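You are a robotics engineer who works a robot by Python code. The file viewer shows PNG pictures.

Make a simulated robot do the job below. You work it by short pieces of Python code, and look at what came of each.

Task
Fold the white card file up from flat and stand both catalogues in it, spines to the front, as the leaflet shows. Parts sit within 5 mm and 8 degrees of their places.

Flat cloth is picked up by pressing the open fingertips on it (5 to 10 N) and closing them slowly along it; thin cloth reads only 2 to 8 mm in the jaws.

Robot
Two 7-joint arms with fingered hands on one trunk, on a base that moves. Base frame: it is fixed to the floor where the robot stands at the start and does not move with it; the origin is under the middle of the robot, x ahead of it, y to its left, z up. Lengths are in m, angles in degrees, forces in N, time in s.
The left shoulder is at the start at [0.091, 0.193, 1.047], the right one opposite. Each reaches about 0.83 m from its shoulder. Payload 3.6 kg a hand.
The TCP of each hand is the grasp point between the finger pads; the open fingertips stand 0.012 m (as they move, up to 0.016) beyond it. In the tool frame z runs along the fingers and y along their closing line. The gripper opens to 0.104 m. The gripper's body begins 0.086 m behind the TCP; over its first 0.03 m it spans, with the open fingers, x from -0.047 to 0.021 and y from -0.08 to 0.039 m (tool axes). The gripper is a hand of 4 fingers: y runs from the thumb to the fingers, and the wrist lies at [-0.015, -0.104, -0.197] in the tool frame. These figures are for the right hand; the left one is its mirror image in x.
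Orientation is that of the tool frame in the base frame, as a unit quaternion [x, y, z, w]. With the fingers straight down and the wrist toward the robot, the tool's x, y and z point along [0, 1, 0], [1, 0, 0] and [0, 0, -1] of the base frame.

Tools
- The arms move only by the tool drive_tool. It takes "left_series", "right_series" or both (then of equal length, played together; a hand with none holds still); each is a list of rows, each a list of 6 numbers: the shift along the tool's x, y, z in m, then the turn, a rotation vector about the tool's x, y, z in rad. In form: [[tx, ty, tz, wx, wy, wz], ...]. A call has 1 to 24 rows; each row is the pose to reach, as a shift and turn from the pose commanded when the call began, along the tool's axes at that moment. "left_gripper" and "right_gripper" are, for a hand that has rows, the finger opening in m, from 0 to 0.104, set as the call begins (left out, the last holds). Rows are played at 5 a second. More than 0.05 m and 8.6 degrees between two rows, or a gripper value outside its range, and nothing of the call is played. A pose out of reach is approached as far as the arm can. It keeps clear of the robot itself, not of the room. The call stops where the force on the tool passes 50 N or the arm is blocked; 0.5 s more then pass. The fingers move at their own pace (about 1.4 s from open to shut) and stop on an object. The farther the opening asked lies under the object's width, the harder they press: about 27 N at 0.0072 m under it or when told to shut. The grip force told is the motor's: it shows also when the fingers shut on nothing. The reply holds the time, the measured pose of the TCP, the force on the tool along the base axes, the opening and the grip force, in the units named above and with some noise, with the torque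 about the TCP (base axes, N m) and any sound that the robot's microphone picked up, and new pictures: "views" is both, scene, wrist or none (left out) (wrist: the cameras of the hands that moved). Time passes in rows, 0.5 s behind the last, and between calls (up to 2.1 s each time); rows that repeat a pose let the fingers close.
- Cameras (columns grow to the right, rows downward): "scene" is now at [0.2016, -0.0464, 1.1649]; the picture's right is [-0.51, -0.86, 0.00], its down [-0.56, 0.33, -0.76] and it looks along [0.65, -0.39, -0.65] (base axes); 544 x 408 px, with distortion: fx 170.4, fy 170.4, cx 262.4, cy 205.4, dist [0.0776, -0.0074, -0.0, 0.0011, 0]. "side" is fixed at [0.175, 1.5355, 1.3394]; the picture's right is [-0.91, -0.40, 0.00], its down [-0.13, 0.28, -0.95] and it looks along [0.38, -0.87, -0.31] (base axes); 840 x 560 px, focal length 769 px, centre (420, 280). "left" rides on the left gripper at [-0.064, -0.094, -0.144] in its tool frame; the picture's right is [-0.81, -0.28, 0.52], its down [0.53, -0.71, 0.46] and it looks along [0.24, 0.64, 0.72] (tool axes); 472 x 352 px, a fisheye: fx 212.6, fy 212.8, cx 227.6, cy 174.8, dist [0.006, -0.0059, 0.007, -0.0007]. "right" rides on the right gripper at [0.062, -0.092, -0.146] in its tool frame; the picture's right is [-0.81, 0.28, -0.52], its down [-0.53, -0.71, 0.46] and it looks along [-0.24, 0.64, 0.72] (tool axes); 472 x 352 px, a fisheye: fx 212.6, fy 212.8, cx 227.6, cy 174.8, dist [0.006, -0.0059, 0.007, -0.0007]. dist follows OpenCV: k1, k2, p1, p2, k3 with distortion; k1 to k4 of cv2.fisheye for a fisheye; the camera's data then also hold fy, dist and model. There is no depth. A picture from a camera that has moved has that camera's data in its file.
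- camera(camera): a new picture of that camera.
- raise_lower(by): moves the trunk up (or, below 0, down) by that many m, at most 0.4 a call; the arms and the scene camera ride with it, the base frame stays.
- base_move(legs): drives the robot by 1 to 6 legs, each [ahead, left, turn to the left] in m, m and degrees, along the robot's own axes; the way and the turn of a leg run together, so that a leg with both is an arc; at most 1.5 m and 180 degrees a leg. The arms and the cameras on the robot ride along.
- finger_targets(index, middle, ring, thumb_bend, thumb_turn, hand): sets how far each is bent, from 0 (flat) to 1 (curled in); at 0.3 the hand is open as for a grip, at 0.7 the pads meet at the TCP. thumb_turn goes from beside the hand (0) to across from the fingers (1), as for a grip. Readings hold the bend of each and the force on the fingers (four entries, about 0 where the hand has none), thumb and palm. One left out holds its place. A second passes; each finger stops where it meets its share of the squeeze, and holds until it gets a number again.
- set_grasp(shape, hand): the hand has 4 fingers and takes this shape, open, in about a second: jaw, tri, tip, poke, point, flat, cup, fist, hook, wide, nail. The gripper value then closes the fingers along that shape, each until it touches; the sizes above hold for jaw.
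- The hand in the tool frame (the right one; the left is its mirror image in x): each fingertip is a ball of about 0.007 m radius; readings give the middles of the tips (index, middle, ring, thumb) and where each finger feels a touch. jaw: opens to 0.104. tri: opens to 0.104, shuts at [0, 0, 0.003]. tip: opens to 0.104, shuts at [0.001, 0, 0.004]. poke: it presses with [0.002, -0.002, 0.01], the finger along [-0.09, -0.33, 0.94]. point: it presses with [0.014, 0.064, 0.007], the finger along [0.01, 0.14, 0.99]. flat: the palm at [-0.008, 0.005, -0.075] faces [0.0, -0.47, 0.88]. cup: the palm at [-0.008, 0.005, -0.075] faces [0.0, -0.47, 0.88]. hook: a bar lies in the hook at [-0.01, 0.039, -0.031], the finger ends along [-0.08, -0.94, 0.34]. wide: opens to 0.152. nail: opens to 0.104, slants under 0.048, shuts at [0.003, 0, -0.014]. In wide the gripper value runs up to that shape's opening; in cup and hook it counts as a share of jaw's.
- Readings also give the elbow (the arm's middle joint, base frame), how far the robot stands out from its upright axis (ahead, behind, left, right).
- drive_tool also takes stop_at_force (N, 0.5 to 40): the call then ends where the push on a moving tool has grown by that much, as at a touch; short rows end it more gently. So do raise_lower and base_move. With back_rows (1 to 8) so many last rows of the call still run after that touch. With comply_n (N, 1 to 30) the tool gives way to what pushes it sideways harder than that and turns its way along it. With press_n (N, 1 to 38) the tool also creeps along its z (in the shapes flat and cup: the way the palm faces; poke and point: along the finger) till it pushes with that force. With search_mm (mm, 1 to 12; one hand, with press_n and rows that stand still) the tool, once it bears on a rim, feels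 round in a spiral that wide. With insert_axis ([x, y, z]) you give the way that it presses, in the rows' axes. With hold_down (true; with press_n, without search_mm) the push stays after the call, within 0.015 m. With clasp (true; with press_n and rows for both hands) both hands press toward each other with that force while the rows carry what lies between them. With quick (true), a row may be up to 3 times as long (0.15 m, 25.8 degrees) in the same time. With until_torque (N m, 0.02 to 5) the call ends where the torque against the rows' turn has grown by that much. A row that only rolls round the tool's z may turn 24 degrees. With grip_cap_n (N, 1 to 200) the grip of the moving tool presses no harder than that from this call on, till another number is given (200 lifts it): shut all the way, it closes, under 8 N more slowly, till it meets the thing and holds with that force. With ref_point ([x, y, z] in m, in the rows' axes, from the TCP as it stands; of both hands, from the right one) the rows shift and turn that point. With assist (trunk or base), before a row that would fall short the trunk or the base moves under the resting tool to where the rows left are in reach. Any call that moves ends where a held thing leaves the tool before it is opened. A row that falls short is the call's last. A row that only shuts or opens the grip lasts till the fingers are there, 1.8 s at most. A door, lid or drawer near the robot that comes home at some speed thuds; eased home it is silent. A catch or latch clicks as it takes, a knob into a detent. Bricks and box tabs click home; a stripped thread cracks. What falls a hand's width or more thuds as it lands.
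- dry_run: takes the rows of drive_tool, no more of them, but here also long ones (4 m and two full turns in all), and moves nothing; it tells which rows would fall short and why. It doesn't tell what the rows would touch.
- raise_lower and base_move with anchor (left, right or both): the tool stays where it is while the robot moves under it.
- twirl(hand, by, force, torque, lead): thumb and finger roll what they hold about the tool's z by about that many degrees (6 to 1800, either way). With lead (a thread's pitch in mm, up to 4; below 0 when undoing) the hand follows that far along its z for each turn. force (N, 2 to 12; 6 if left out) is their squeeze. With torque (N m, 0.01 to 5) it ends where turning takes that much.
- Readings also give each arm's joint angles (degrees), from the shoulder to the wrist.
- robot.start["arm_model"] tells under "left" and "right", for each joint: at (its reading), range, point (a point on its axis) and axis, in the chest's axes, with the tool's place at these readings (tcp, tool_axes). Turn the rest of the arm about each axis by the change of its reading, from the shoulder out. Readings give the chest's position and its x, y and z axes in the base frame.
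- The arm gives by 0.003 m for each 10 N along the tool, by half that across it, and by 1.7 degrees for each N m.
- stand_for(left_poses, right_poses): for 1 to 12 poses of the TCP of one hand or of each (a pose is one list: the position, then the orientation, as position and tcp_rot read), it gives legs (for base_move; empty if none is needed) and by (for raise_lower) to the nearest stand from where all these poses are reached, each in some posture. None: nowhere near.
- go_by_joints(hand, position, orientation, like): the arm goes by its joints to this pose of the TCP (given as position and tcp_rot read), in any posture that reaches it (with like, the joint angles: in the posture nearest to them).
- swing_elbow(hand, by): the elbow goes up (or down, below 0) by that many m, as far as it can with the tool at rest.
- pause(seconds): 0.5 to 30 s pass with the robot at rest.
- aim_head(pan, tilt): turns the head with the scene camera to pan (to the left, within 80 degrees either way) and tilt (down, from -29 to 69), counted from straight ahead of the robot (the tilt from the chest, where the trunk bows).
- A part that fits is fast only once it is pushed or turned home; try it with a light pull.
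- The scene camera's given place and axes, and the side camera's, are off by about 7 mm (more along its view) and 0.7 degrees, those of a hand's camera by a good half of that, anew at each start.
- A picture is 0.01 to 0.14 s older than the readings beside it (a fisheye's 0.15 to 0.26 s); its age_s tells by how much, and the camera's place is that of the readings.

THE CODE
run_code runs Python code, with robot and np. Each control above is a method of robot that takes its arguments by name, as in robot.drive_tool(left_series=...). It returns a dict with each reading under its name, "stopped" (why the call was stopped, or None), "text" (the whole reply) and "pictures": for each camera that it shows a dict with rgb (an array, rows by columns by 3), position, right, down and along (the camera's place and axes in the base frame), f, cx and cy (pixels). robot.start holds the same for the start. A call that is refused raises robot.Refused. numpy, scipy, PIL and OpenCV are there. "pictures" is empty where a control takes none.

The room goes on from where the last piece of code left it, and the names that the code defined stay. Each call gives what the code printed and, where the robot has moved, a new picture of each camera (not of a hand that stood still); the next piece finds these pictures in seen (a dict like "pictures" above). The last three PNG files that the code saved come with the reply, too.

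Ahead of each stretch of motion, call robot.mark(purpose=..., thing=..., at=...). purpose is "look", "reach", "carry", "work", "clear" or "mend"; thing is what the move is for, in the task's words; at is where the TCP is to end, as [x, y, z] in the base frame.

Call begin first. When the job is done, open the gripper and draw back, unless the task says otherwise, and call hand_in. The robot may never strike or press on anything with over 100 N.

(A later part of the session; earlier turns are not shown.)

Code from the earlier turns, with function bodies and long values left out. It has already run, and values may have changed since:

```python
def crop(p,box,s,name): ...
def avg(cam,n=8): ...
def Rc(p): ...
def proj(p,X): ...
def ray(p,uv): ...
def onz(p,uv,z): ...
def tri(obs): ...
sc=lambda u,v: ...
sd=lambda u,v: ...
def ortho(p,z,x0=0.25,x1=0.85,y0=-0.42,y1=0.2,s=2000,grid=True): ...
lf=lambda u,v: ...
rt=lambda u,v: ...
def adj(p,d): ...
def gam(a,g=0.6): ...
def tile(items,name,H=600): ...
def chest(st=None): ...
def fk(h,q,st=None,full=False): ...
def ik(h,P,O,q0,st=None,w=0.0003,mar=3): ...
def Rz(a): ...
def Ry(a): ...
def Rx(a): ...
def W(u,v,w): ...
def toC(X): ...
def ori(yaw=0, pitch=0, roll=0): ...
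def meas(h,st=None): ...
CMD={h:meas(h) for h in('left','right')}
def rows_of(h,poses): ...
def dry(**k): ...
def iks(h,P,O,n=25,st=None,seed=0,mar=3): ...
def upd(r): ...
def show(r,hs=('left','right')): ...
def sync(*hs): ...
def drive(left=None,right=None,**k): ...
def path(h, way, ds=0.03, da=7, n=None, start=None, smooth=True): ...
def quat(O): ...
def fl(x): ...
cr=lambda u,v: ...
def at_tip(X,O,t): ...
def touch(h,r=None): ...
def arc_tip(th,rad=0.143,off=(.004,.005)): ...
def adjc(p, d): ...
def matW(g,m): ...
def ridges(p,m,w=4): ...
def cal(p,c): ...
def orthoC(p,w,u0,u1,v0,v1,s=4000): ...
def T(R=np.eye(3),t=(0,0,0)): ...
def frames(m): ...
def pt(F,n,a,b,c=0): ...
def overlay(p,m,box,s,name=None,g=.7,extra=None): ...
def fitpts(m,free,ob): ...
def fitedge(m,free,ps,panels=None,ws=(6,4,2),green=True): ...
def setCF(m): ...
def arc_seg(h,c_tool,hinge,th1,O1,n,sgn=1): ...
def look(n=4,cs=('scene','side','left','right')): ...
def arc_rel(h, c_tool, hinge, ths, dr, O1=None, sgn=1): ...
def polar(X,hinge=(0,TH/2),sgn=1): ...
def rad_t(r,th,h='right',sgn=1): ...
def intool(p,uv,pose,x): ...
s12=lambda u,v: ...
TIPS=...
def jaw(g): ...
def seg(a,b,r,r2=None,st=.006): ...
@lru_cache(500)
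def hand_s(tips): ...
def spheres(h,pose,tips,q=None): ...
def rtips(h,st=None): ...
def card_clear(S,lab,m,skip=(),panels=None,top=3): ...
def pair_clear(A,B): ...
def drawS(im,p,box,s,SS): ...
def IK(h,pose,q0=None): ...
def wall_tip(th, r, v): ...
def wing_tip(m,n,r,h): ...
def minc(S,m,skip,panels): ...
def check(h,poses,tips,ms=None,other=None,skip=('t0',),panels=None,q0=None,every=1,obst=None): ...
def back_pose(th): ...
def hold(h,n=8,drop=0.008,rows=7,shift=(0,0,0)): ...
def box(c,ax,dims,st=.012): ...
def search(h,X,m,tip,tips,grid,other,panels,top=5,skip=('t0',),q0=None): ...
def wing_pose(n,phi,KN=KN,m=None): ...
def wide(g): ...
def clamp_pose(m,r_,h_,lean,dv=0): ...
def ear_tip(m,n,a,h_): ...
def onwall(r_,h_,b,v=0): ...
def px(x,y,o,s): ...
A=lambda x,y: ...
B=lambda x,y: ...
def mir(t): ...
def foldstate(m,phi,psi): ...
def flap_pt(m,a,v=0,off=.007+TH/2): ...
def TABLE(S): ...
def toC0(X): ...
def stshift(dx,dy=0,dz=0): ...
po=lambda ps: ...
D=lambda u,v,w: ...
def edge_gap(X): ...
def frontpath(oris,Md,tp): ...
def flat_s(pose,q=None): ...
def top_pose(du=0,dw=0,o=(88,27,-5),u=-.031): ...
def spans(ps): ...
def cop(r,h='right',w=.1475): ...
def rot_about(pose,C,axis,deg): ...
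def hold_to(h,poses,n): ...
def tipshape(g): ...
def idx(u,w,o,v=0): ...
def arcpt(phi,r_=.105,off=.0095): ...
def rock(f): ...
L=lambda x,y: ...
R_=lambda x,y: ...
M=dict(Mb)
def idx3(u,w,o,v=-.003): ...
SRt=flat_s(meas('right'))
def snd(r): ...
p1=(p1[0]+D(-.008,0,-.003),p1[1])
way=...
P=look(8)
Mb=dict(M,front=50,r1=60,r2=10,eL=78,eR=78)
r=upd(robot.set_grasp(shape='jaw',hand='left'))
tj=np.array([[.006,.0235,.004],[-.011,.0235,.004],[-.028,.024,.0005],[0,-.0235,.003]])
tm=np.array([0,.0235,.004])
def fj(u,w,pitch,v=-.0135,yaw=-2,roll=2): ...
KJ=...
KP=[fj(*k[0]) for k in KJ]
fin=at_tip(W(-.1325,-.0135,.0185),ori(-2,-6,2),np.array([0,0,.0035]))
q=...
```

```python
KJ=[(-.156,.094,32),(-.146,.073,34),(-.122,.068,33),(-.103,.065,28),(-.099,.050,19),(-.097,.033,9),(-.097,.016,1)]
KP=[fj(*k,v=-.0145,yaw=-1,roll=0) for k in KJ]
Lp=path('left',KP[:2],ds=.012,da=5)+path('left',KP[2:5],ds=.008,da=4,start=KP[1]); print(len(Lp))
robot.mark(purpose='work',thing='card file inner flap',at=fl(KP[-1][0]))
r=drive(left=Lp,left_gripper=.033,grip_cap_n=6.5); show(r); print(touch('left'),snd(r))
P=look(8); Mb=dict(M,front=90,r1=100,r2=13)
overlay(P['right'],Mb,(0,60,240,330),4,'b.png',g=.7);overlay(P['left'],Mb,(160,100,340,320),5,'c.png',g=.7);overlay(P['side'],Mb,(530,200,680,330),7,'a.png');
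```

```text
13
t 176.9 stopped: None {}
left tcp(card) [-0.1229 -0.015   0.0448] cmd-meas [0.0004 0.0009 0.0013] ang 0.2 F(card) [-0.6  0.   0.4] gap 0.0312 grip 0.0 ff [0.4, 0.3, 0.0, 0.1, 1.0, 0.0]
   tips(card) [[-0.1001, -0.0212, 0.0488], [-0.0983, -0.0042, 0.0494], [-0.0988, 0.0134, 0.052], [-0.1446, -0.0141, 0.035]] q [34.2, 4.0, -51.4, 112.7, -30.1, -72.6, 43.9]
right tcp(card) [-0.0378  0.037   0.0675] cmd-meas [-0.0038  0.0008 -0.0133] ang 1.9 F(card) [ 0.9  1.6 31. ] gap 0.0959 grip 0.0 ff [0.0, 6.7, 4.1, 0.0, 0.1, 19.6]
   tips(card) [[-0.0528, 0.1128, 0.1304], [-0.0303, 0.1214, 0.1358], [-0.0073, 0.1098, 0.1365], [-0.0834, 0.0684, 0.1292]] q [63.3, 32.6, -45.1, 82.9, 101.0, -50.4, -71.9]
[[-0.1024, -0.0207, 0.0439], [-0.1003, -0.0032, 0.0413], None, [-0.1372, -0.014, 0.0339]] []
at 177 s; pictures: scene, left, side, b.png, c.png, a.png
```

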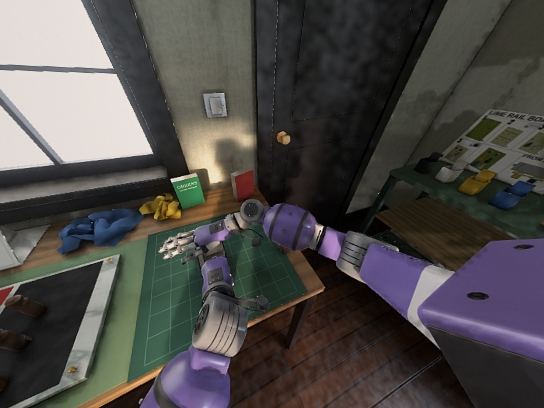

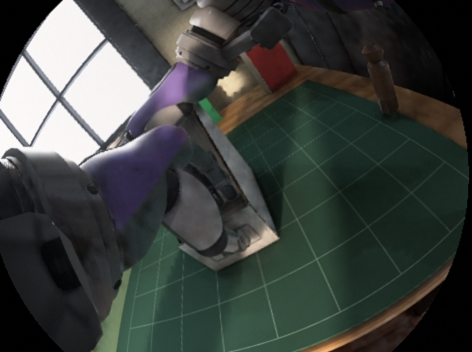

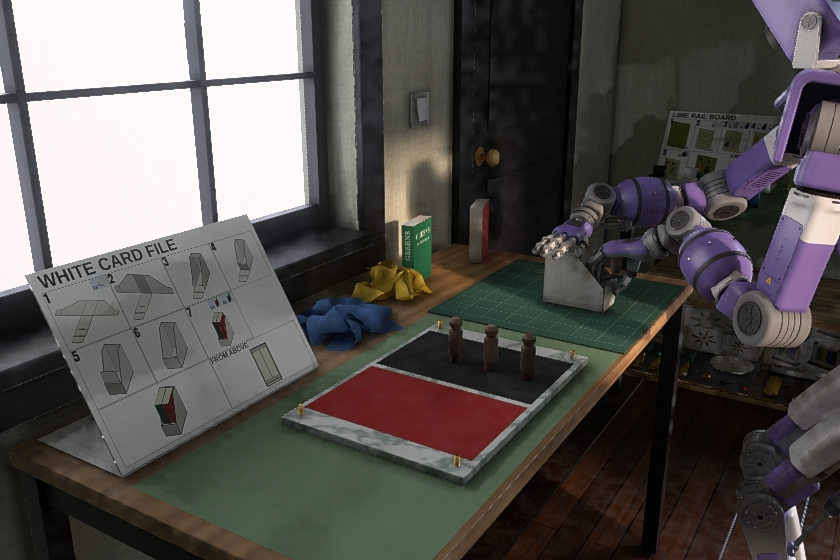

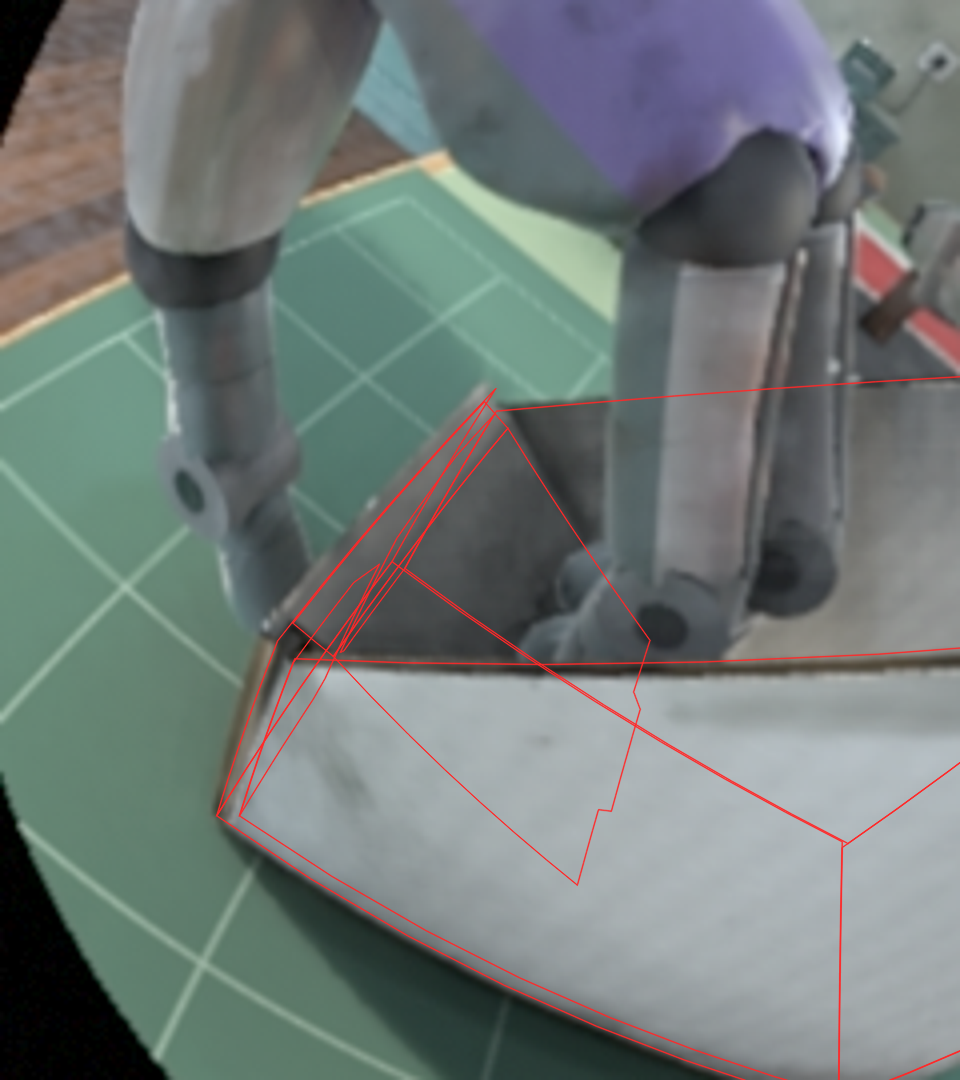

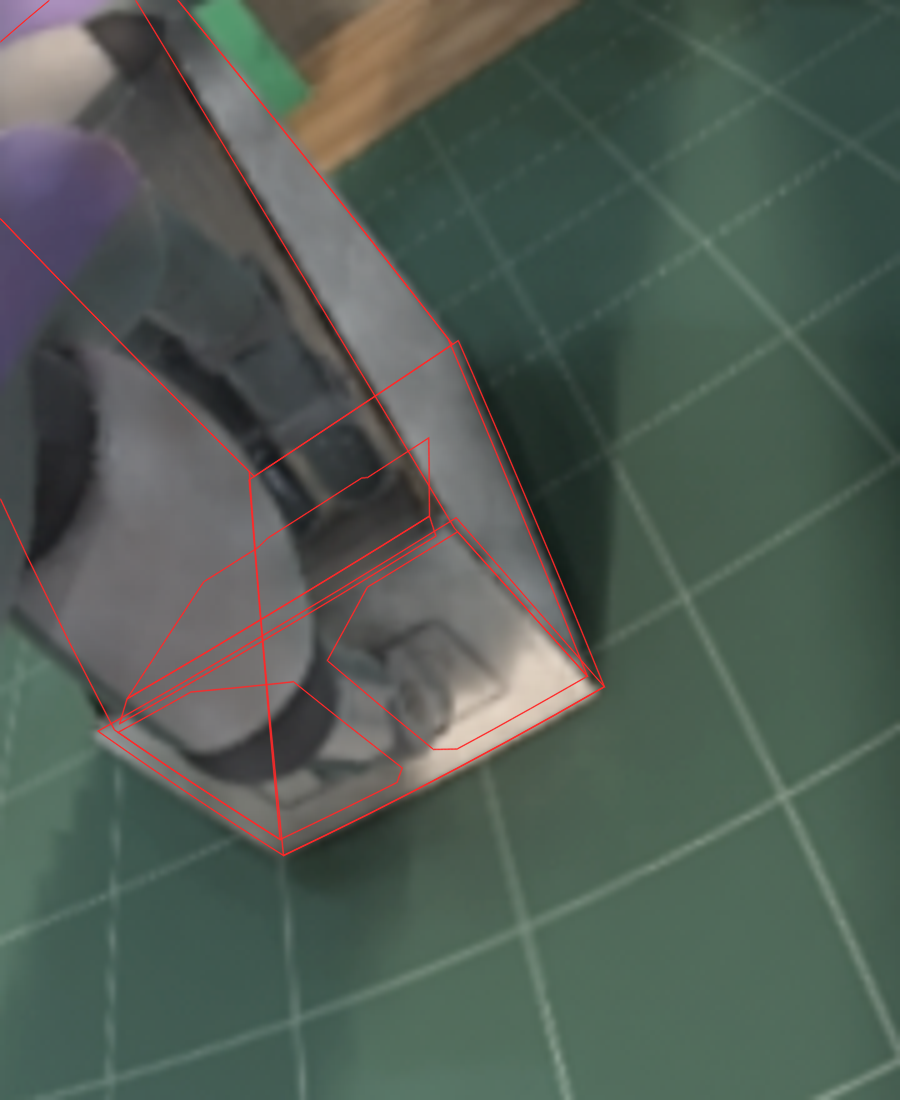

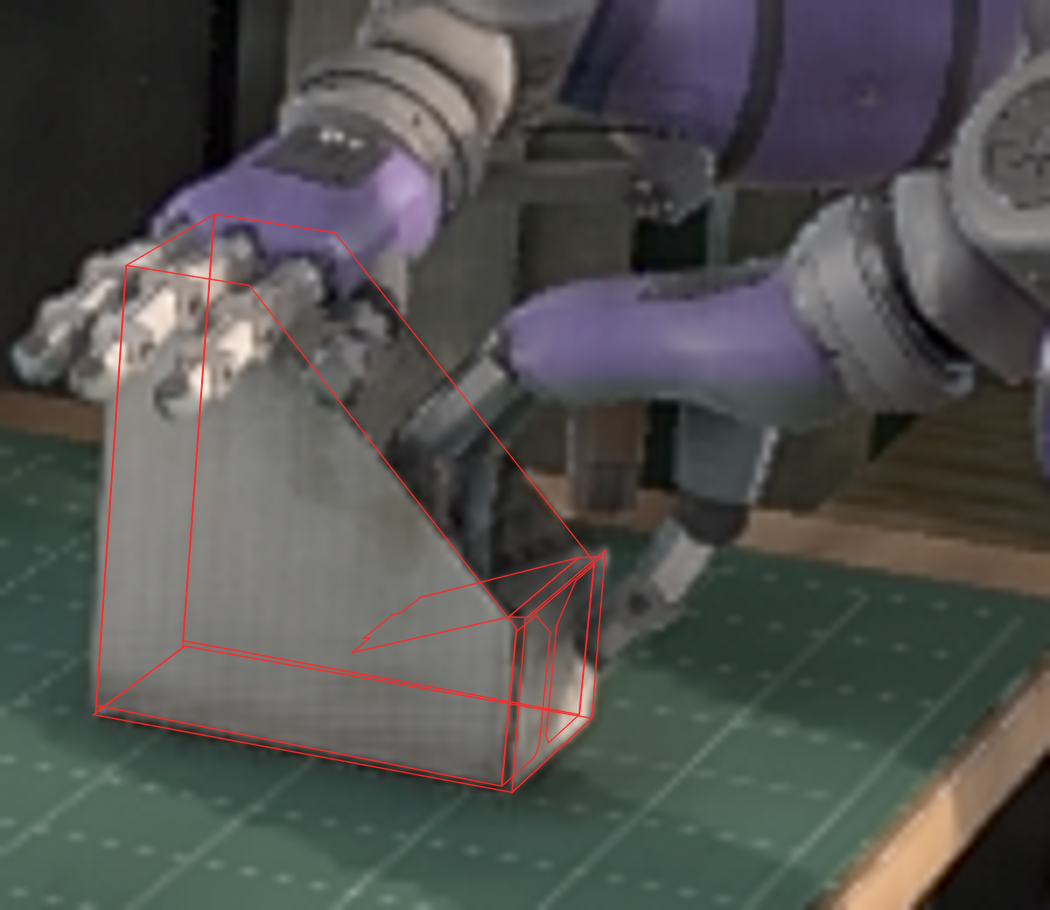

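```python
import inspect
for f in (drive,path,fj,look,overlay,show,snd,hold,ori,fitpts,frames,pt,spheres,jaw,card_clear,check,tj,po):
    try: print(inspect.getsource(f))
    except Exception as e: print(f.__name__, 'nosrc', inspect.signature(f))
print(M)
for k in KP: print(toC(k[0]).round(4))
print(CMD)
```

```text
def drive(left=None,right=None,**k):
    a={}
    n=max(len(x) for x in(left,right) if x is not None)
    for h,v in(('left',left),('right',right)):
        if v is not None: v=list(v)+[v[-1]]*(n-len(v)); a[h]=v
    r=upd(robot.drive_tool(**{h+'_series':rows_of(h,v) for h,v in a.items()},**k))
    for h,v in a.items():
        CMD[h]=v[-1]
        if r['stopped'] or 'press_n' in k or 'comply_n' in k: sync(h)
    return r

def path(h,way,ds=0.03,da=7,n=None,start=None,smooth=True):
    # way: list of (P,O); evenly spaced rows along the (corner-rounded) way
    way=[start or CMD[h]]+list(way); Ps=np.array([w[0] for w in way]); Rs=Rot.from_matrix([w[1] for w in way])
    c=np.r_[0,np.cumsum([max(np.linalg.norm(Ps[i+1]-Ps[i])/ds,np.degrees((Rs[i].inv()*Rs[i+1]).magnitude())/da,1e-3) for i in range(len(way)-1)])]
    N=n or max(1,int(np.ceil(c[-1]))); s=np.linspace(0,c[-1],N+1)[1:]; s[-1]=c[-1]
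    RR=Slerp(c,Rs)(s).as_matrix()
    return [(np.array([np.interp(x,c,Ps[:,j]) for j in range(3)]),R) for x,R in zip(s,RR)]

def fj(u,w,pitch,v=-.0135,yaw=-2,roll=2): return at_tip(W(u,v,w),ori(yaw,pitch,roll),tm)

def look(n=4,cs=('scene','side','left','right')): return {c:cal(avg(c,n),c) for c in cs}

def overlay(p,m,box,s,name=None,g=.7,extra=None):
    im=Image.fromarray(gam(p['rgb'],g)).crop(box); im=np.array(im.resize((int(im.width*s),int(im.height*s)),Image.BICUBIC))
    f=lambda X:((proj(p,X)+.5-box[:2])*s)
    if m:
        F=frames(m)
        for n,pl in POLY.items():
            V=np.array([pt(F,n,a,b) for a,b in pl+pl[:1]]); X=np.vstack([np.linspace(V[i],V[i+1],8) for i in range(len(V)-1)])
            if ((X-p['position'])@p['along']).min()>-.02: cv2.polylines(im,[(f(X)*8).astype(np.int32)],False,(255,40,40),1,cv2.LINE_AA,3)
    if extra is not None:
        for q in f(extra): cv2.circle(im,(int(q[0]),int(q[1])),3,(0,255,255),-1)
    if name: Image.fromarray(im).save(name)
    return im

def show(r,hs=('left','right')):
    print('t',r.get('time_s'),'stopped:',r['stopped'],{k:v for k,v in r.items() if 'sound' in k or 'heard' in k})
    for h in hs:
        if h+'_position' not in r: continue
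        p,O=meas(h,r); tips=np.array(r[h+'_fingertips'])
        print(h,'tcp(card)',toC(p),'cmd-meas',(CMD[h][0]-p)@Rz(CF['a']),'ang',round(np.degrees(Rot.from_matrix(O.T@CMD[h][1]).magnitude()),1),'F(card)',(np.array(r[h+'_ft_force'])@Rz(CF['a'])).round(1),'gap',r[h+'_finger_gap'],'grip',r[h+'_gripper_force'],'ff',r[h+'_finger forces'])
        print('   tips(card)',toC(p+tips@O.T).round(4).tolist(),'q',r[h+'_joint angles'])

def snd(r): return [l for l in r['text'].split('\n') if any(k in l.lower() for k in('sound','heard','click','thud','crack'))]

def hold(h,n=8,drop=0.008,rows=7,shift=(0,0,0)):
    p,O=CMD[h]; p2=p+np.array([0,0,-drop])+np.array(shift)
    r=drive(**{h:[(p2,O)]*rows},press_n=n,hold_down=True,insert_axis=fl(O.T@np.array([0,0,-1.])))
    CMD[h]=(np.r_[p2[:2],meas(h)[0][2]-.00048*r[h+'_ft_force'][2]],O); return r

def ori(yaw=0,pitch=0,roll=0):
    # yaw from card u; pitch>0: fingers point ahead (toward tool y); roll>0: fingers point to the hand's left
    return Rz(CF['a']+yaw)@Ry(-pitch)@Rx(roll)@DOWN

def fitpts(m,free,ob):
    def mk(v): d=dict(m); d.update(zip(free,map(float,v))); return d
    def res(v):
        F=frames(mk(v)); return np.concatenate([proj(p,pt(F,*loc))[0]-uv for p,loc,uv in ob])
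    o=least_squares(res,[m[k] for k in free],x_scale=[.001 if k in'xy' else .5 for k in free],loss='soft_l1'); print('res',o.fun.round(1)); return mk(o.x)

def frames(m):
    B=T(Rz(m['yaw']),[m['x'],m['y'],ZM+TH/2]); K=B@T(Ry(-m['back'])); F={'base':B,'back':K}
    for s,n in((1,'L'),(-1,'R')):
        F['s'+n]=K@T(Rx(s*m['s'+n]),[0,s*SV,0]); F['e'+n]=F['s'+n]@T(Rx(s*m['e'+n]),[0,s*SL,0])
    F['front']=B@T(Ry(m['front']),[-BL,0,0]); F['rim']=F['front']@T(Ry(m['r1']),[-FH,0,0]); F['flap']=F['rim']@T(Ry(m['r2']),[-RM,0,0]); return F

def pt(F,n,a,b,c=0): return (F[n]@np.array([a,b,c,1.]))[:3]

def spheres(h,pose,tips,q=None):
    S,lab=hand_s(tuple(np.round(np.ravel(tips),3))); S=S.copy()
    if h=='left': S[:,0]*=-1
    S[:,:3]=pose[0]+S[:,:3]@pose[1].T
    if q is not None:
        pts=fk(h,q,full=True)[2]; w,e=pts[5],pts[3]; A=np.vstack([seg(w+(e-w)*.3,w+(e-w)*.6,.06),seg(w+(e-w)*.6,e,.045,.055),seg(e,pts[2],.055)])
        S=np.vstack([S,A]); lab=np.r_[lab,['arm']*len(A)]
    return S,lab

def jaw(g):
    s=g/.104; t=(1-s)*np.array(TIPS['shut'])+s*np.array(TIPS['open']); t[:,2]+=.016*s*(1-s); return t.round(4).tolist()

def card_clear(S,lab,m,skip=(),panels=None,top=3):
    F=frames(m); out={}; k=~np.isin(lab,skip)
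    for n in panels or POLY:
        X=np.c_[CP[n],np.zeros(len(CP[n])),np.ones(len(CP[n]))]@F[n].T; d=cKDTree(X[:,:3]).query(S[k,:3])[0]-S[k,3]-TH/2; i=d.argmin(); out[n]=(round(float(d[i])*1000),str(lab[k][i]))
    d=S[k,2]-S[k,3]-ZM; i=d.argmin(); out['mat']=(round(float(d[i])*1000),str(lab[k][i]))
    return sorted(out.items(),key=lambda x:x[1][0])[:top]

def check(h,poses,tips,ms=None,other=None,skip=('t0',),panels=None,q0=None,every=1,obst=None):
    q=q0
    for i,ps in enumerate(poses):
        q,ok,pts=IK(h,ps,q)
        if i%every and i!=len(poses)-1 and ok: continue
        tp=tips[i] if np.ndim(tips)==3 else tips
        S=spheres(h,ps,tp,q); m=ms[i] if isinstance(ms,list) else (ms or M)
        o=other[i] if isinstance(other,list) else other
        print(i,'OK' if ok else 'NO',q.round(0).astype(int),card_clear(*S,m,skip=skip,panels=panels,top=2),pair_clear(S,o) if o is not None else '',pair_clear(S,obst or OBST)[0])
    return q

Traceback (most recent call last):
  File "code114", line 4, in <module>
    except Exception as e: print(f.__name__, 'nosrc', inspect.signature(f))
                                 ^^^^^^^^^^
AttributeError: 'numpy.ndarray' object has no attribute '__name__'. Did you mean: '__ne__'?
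at 177 s; pictures: none, as the robot has not moved
```

```python
print(M); print(tj, tm)
for k in KP: print(toC(k[0]).round(4))
print({h:toC(CMD[h][0]) for h in CMD})
L=look(3)
overlay(L['left'],None,(0,0,472,352),2.2,'a.png')
overlay(L['scene'],None,(150,130,380,330),4,'b.png')
overlay(L['side'],None,(200,120,560,400),3,'c.png')
```

```text
{'x': 0.5686385586880476, 'y': -0.06973251418057412, 'yaw': -7.367105637020174, 'back': 91, 'sL': 89.3, 'sR': 90.0278059554255, 'eL': 90, 'eR': 90, 'front': 89.78351843509729, 'r1': 12, 'r2': 10.932552065617548}
[[ 0.006   0.0235  0.004 ]
 [-0.011   0.0235  0.004 ]
 [-0.028   0.024   0.0005]
 [ 0.     -0.0235  0.003 ]] [0.     0.0235 0.004 ]
[-0.178  -0.0141  0.0849]
[-0.1677 -0.0141  0.0632]
[-0.1439 -0.0141  0.0586]
[-0.1256 -0.0141  0.0575]
[-0.1225 -0.0141  0.0461]
[-0.1208 -0.0141  0.0333]
[-0.1206 -0.0141  0.0196]
{'left': array([-0.1225, -0.0141,  0.0461]), 'right': array([-0.0416,  0.0378,  0.0542])}
at 177 s; pictures: a.png, b.png, c.png
```

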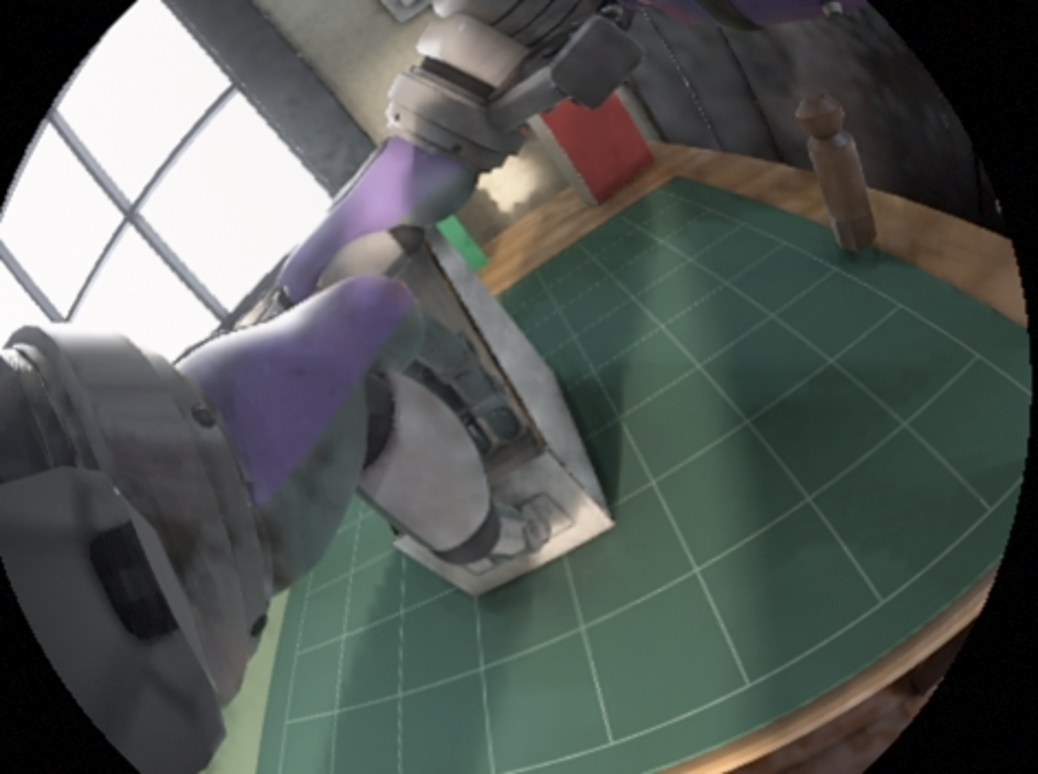

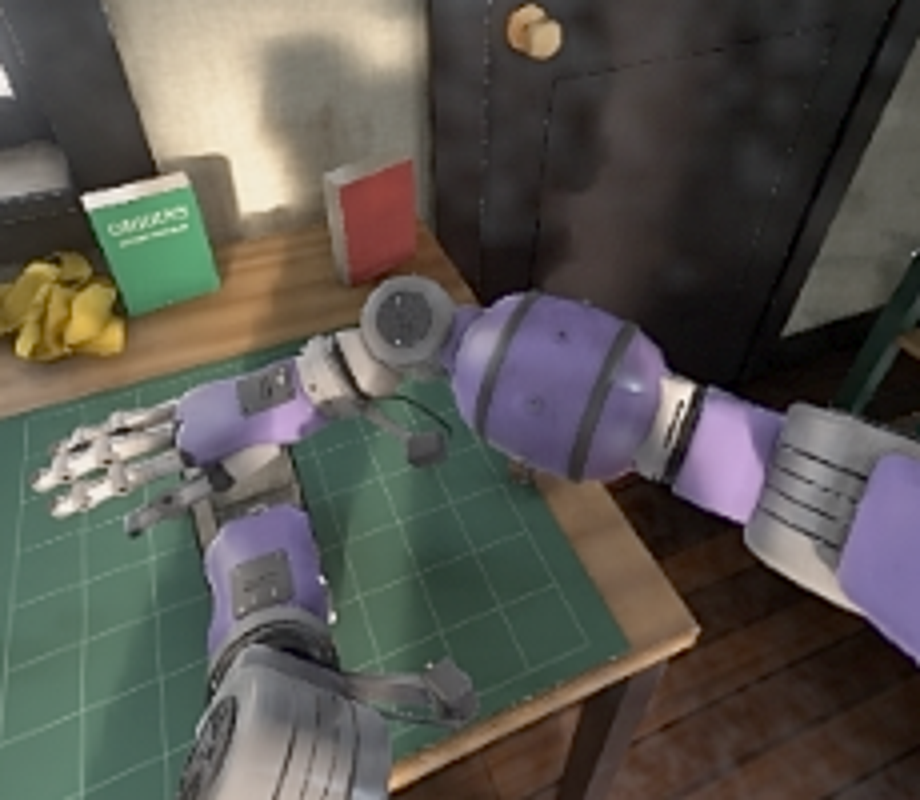

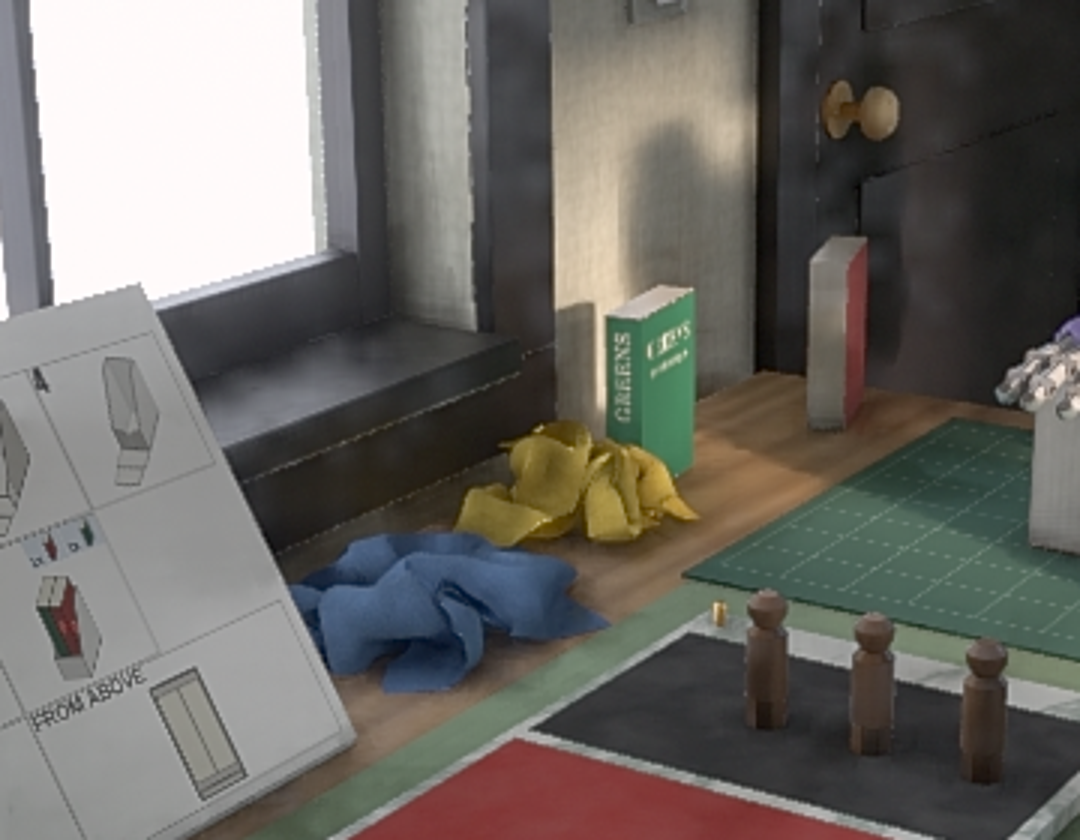

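```python
robot.mark(purpose='work',thing='inner flap of the card file',at=fl(KP[6][0]))
rows=path('left',[KP[5],KP[6]],ds=0.005,da=4)
print(len(rows))
r=drive(left=rows,stop_at_force=12,views='none'); show(r); print(snd(r))
L=look(3,('left','side'))
overlay(L['left'],None,(150,110,330,300),5,'a.png')
overlay(L['side'],None,(520,220,700,340),6,'c.png')
```

```text
6
t 178.7 stopped: None {}
left tcp(card) [-0.1208 -0.0151  0.0201] cmd-meas [ 0.0002  0.001  -0.0005] ang 0.4 F(card) [ 0.2 -0.3  1. ] gap 0.0307 grip 0.1 ff [0.7, 0.3, 0.0, 0.0, 0.1, 0.0]
   tips(card) [[-0.097, -0.0219, 0.017], [-0.0959, -0.0045, 0.0169], [-0.0955, 0.0131, 0.0195], [-0.1457, -0.0143, 0.0157]] q [43.0, 0.7, -48.0, 104.6, -11.7, -85.4, 39.2]
right tcp(card) [-0.038   0.0376  0.068 ] cmd-meas [-0.0036  0.0003 -0.0138] ang 1.5 F(card) [ 1.2  2.3 30.5] gap 0.0959 grip 0.1 ff [0.0, 13.8, 0.9, 0.0, 0.0, 16.1]
   tips(card) [[-0.053, 0.1131, 0.1313], [-0.0304, 0.1221, 0.1349], [-0.0075, 0.1102, 0.1372], [-0.0834, 0.0686, 0.13]] q [63.3, 32.5, -45.0, 82.9, 101.2, -50.4, -72.0]
[]
at 179 s; pictures: scene, left, side, a.png, c.png
```

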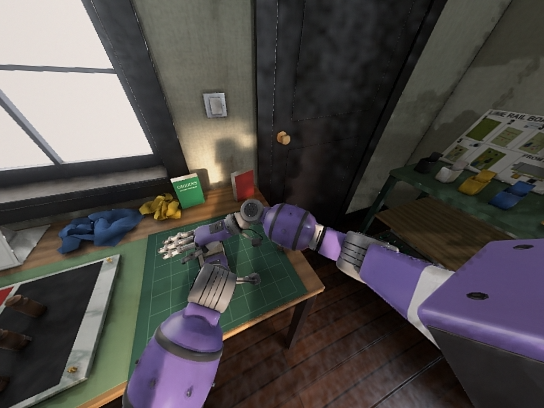

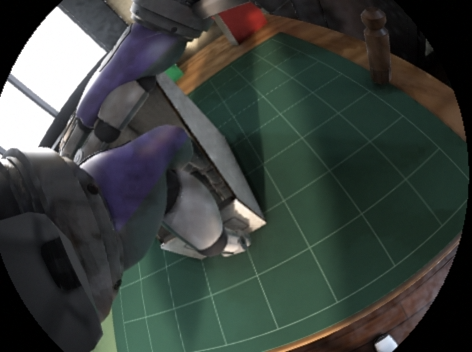

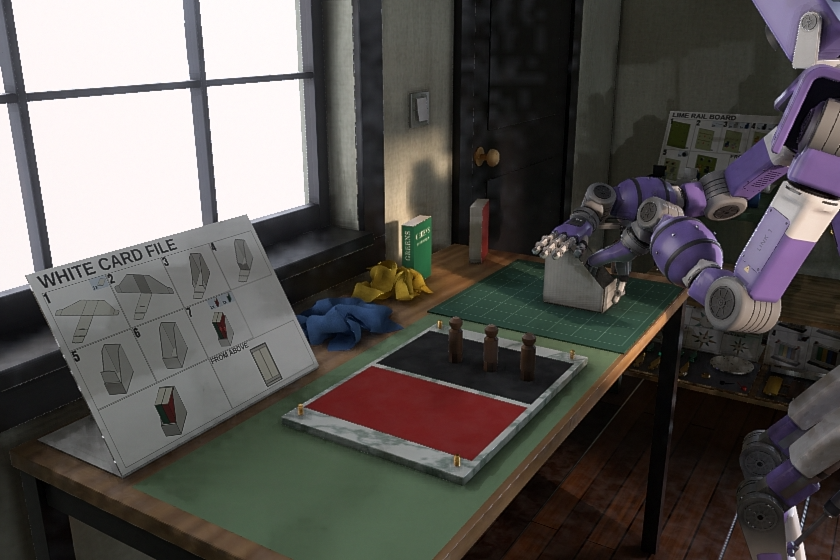

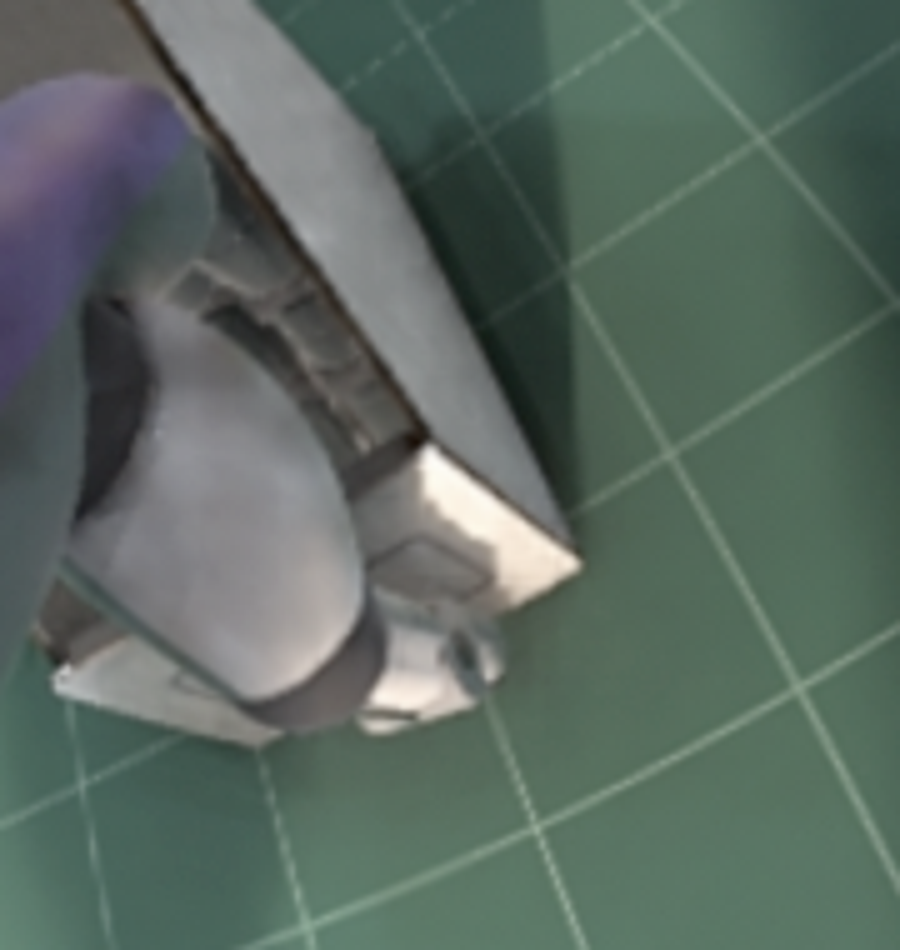

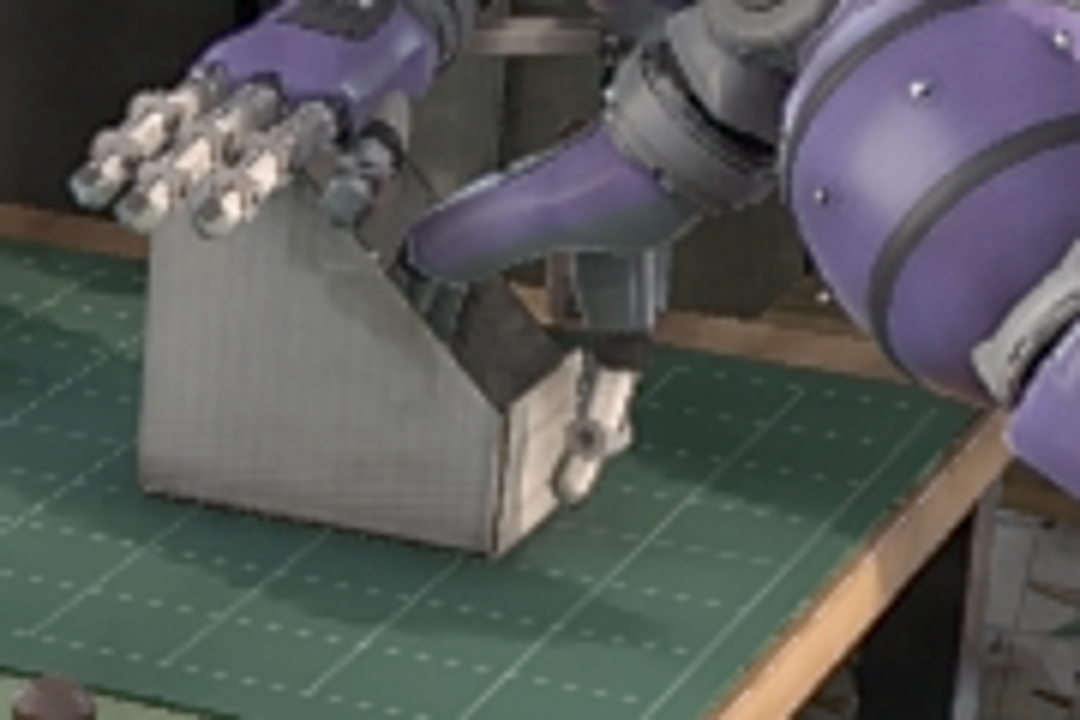

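```python
O=CMD['left'][1]
tg=(W(-0.1325,-0.0141,0.0235),O)
robot.mark(purpose='work',thing='inner flap and tab of the card file',at=fl(tg[0]))
rows=path('left',[tg],n=2)+[tg]*4
r=drive(left=rows,left_gripper=0.0,grip_cap_n=200,views='none'); show(r); print(snd(r)); print(touch('left'))
L=look(3,('left','side'))
overlay(L['left'],None,(150,110,330,300),5,'a.png')
overlay(L['side'],None,(520,220,700,340),6,'c.png')
```

```text
t 180.4 stopped: None {}
left tcp(card) [-0.1353 -0.0148  0.0214] cmd-meas [0.0028 0.0007 0.0021] ang 0.4 F(card) [-4.2  0.9 -1.5] gap 0.0125 grip 27.3 ff [10.6, 4.9, 0.4, 0.1, 20.5, 0.0]
   tips(card) [[-0.1229, -0.0191, 0.019], [-0.1236, -0.0044, 0.0189], [-0.121, 0.0126, 0.0228], [-0.1425, -0.0152, 0.0205]] q [41.4, 1.3, -48.8, 107.4, -12.6, -87.0, 39.4]
right tcp(card) [-0.0381  0.0375  0.068 ] cmd-meas [-0.0035  0.0004 -0.0138] ang 1.7 F(card) [ 2.1  1.9 30.1] gap 0.0959 grip 0.1 ff [0.1, 14.0, 1.9, 0.0, 0.0, 14.5]
   tips(card) [[-0.0531, 0.1131, 0.1311], [-0.0297, 0.1229, 0.1371], [-0.0085, 0.1119, 0.1373], [-0.0835, 0.0686, 0.1299]] q [63.3, 32.5, -45.1, 82.8, 101.2, -50.4, -71.9]
[]
[[-0.1281, -0.0205, 0.0191], [-0.1281, -0.0046, 0.02], [-0.1281, 0.0118, 0.0226], [-0.1368, -0.0153, 0.0204]]
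at 180 s; pictures: scene, left, side, a.png, c.png
```

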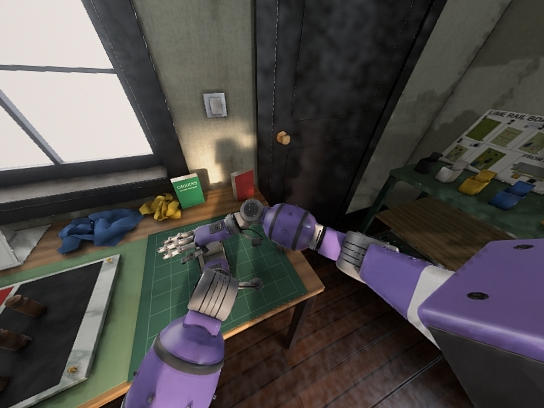

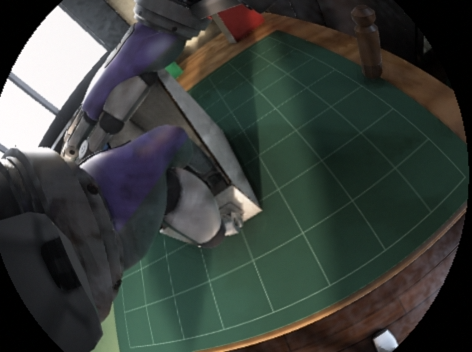

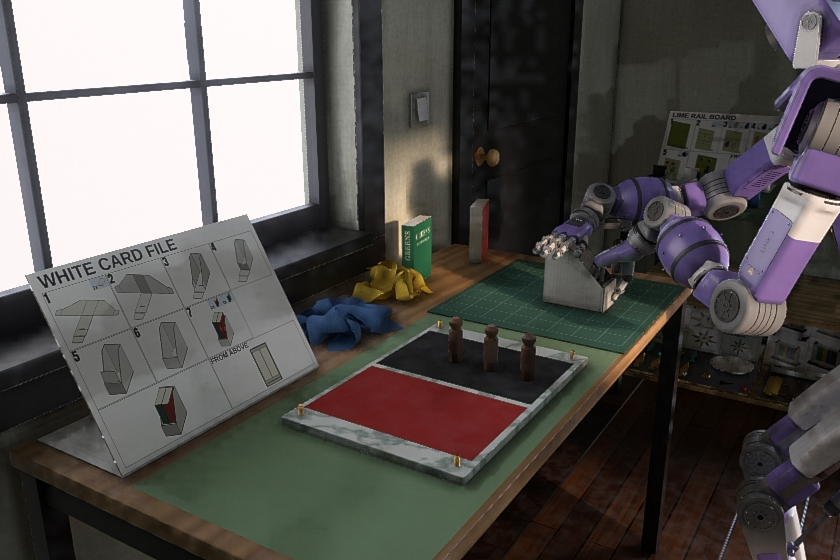

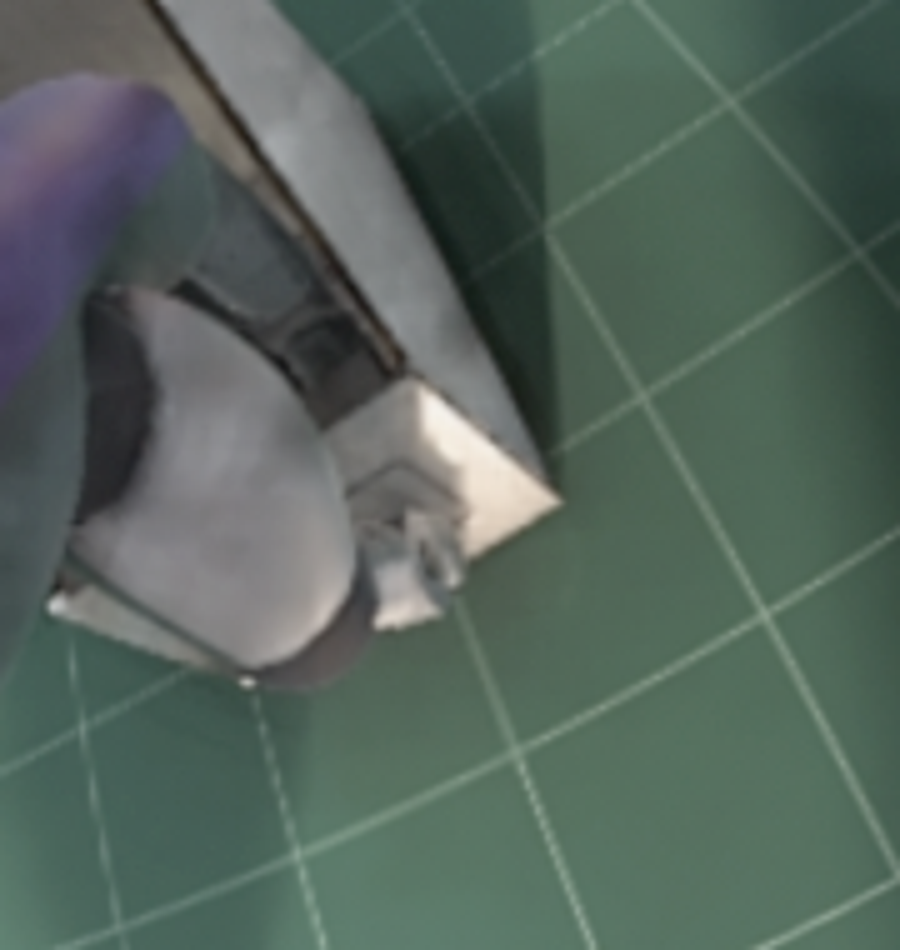

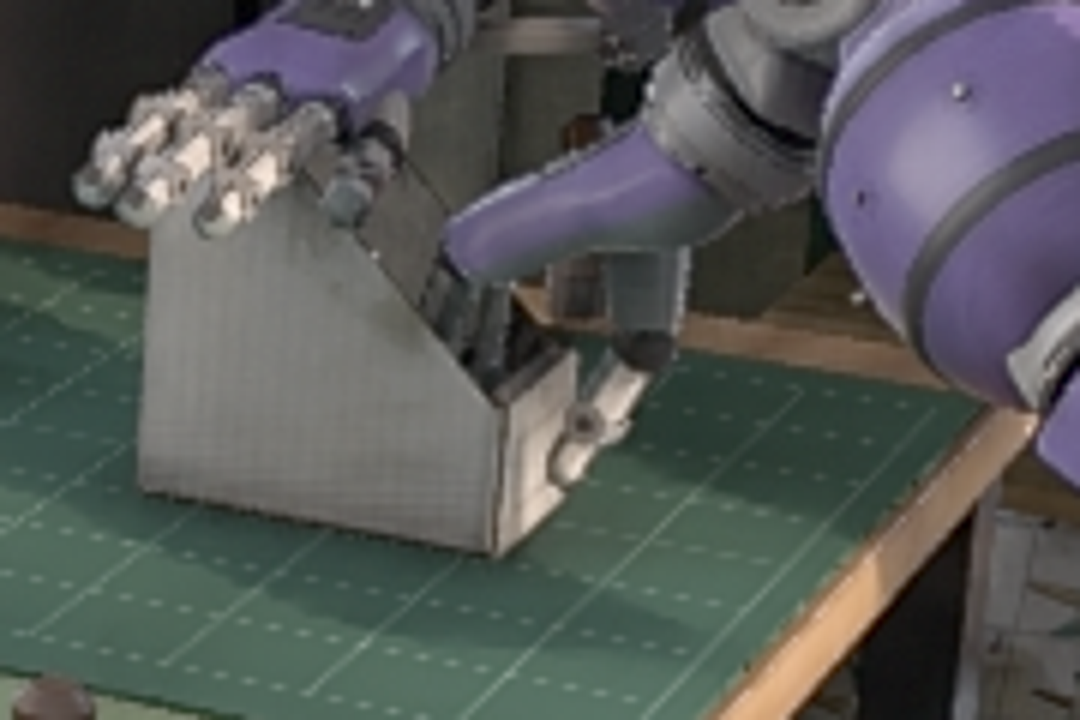

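```python
print(r['text']); print([k for k in r])
L=look(6,('left','side','right'))
overlay(L['side'],None,(580,265,640,315),16,'c.png')
overlay(L['left'],None,(205,160,275,230),13,'a.png',g=.6)
overlay(L['right'],None,(0,0,472,352),2.2,'b.png')
```

```text
time_s: 180.4
left_position: [0.4326, -0.0671, 0.7852]
left_tcp_rot: [0.758, 0.652, 0.004, 0.005]
left_ft_force: [-4.1, 1.4, -1.5]
left_mean force: [-1.78, 1.04, -2.57]
left_ft_torque: [-0.01, -0.03, -0.04]
left_finger_gap: 0.0125
left_gripper_force: 27.3
left_shape: jaw
left_bend: [0.68, 0.67, 0.67, 0.67, 1.0]
left_finger forces: [10.6, 4.9, 0.4, 0.1, 20.5, 0.0]
left_fingertips: [[-0.004, 0.0124, 0.0026], [0.0107, 0.0114, 0.0026], [0.0277, 0.0137, -0.0012], [-0.0005, -0.0072, 0.0008]]
left_touch: [[-0.0055, 0.0072, 0.0024], [0.0104, 0.0069, 0.0015], [0.0268, 0.0066, -0.0011], [-0.0005, -0.0015, 0.001]]
left_joint angles: [41.4, 1.3, -48.8, 107.4, -12.6, -87.0, 39.4]
left_elbow: [0.1627, 0.1797, 0.8826]
right_position: [0.5357, -0.0277, 0.8318]
right_tcp_rot: [0.079, 0.967, 0.23, 0.079]
right_ft_force: [2.3, 1.6, 30.1]
right_mean force: [1.53, 1.25, 30.42]
right_ft_torque: [-1.21, 0.32, 0.1]
right_finger_gap: 0.0959
right_gripper_force: 0.1
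right_shape: flat
right_bend: [0.0, 0.0, 0.0, 0.7, 0.0]
right_finger forces: [0.1, 14.0, 1.9, 0.0, 0.0, 14.5]
right_fingertips: [[0.0123, 0.0961, -0.0234], [-0.011, 0.1076, -0.0211], [-0.0327, 0.0979, -0.0235], [0.0398, 0.0559, -0.0465]]
right_touch: [-, [-0.0096, 0.0369, -0.0685], [-0.0297, 0.0368, -0.0662], -]
right_joint angles: [63.3, 32.5, -45.1, 82.8, 101.2, -50.4, -71.9]
right_elbow: [0.248, -0.3416, 0.9728]
left joints allow a turn about the tool's z of: [180.0, -50.0]
trunk travel left (down, up): [-0.413, 0.123]
robot x, y, heading: [-0.0017, -0.0027, -0.2]
stands out: [0.582, 0.26, 0.26, 0.421]
chest position: [0.0474, 0.0008, 1.1895]
chest axes: [[0.8909, -0.0002, -0.4542], [0.0, 1.0, -0.0005], [0.4542, 0.0004, 0.8909]]
head pan, tilt: [-30.8, 40.7]
['stopped', 'text', 'time_s', 'left_position', 'left_tcp_rot', 'left_ft_force', 'left_mean force', 'left_ft_torque', 'left_finger_gap', 'left_gripper_force', 'left_shape', 'left_bend', 'left_finger forces', 'left_fingertips', 'left_touch', 'left_joint angles', 'left_elbow', 'right_position', 'right_tcp_rot', 'right_ft_force', 'right_mean force', 'right_ft_torque', 'right_finger_gap', 'right_gripper_force', 'right_shape', 'right_bend', 'right_finger forces', 'right_fingertips', 'right_touch', 'right_joint angles', 'right_elbow', "left joints allow a turn about the tool's z of", 'trunk travel left (down, up)', 'robot x, y, heading', 'stands out', 'chest position', 'chest axes', 'head pan, tilt', 'pictures']
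at 180 s; pictures: c.png, a.png, b.png
```

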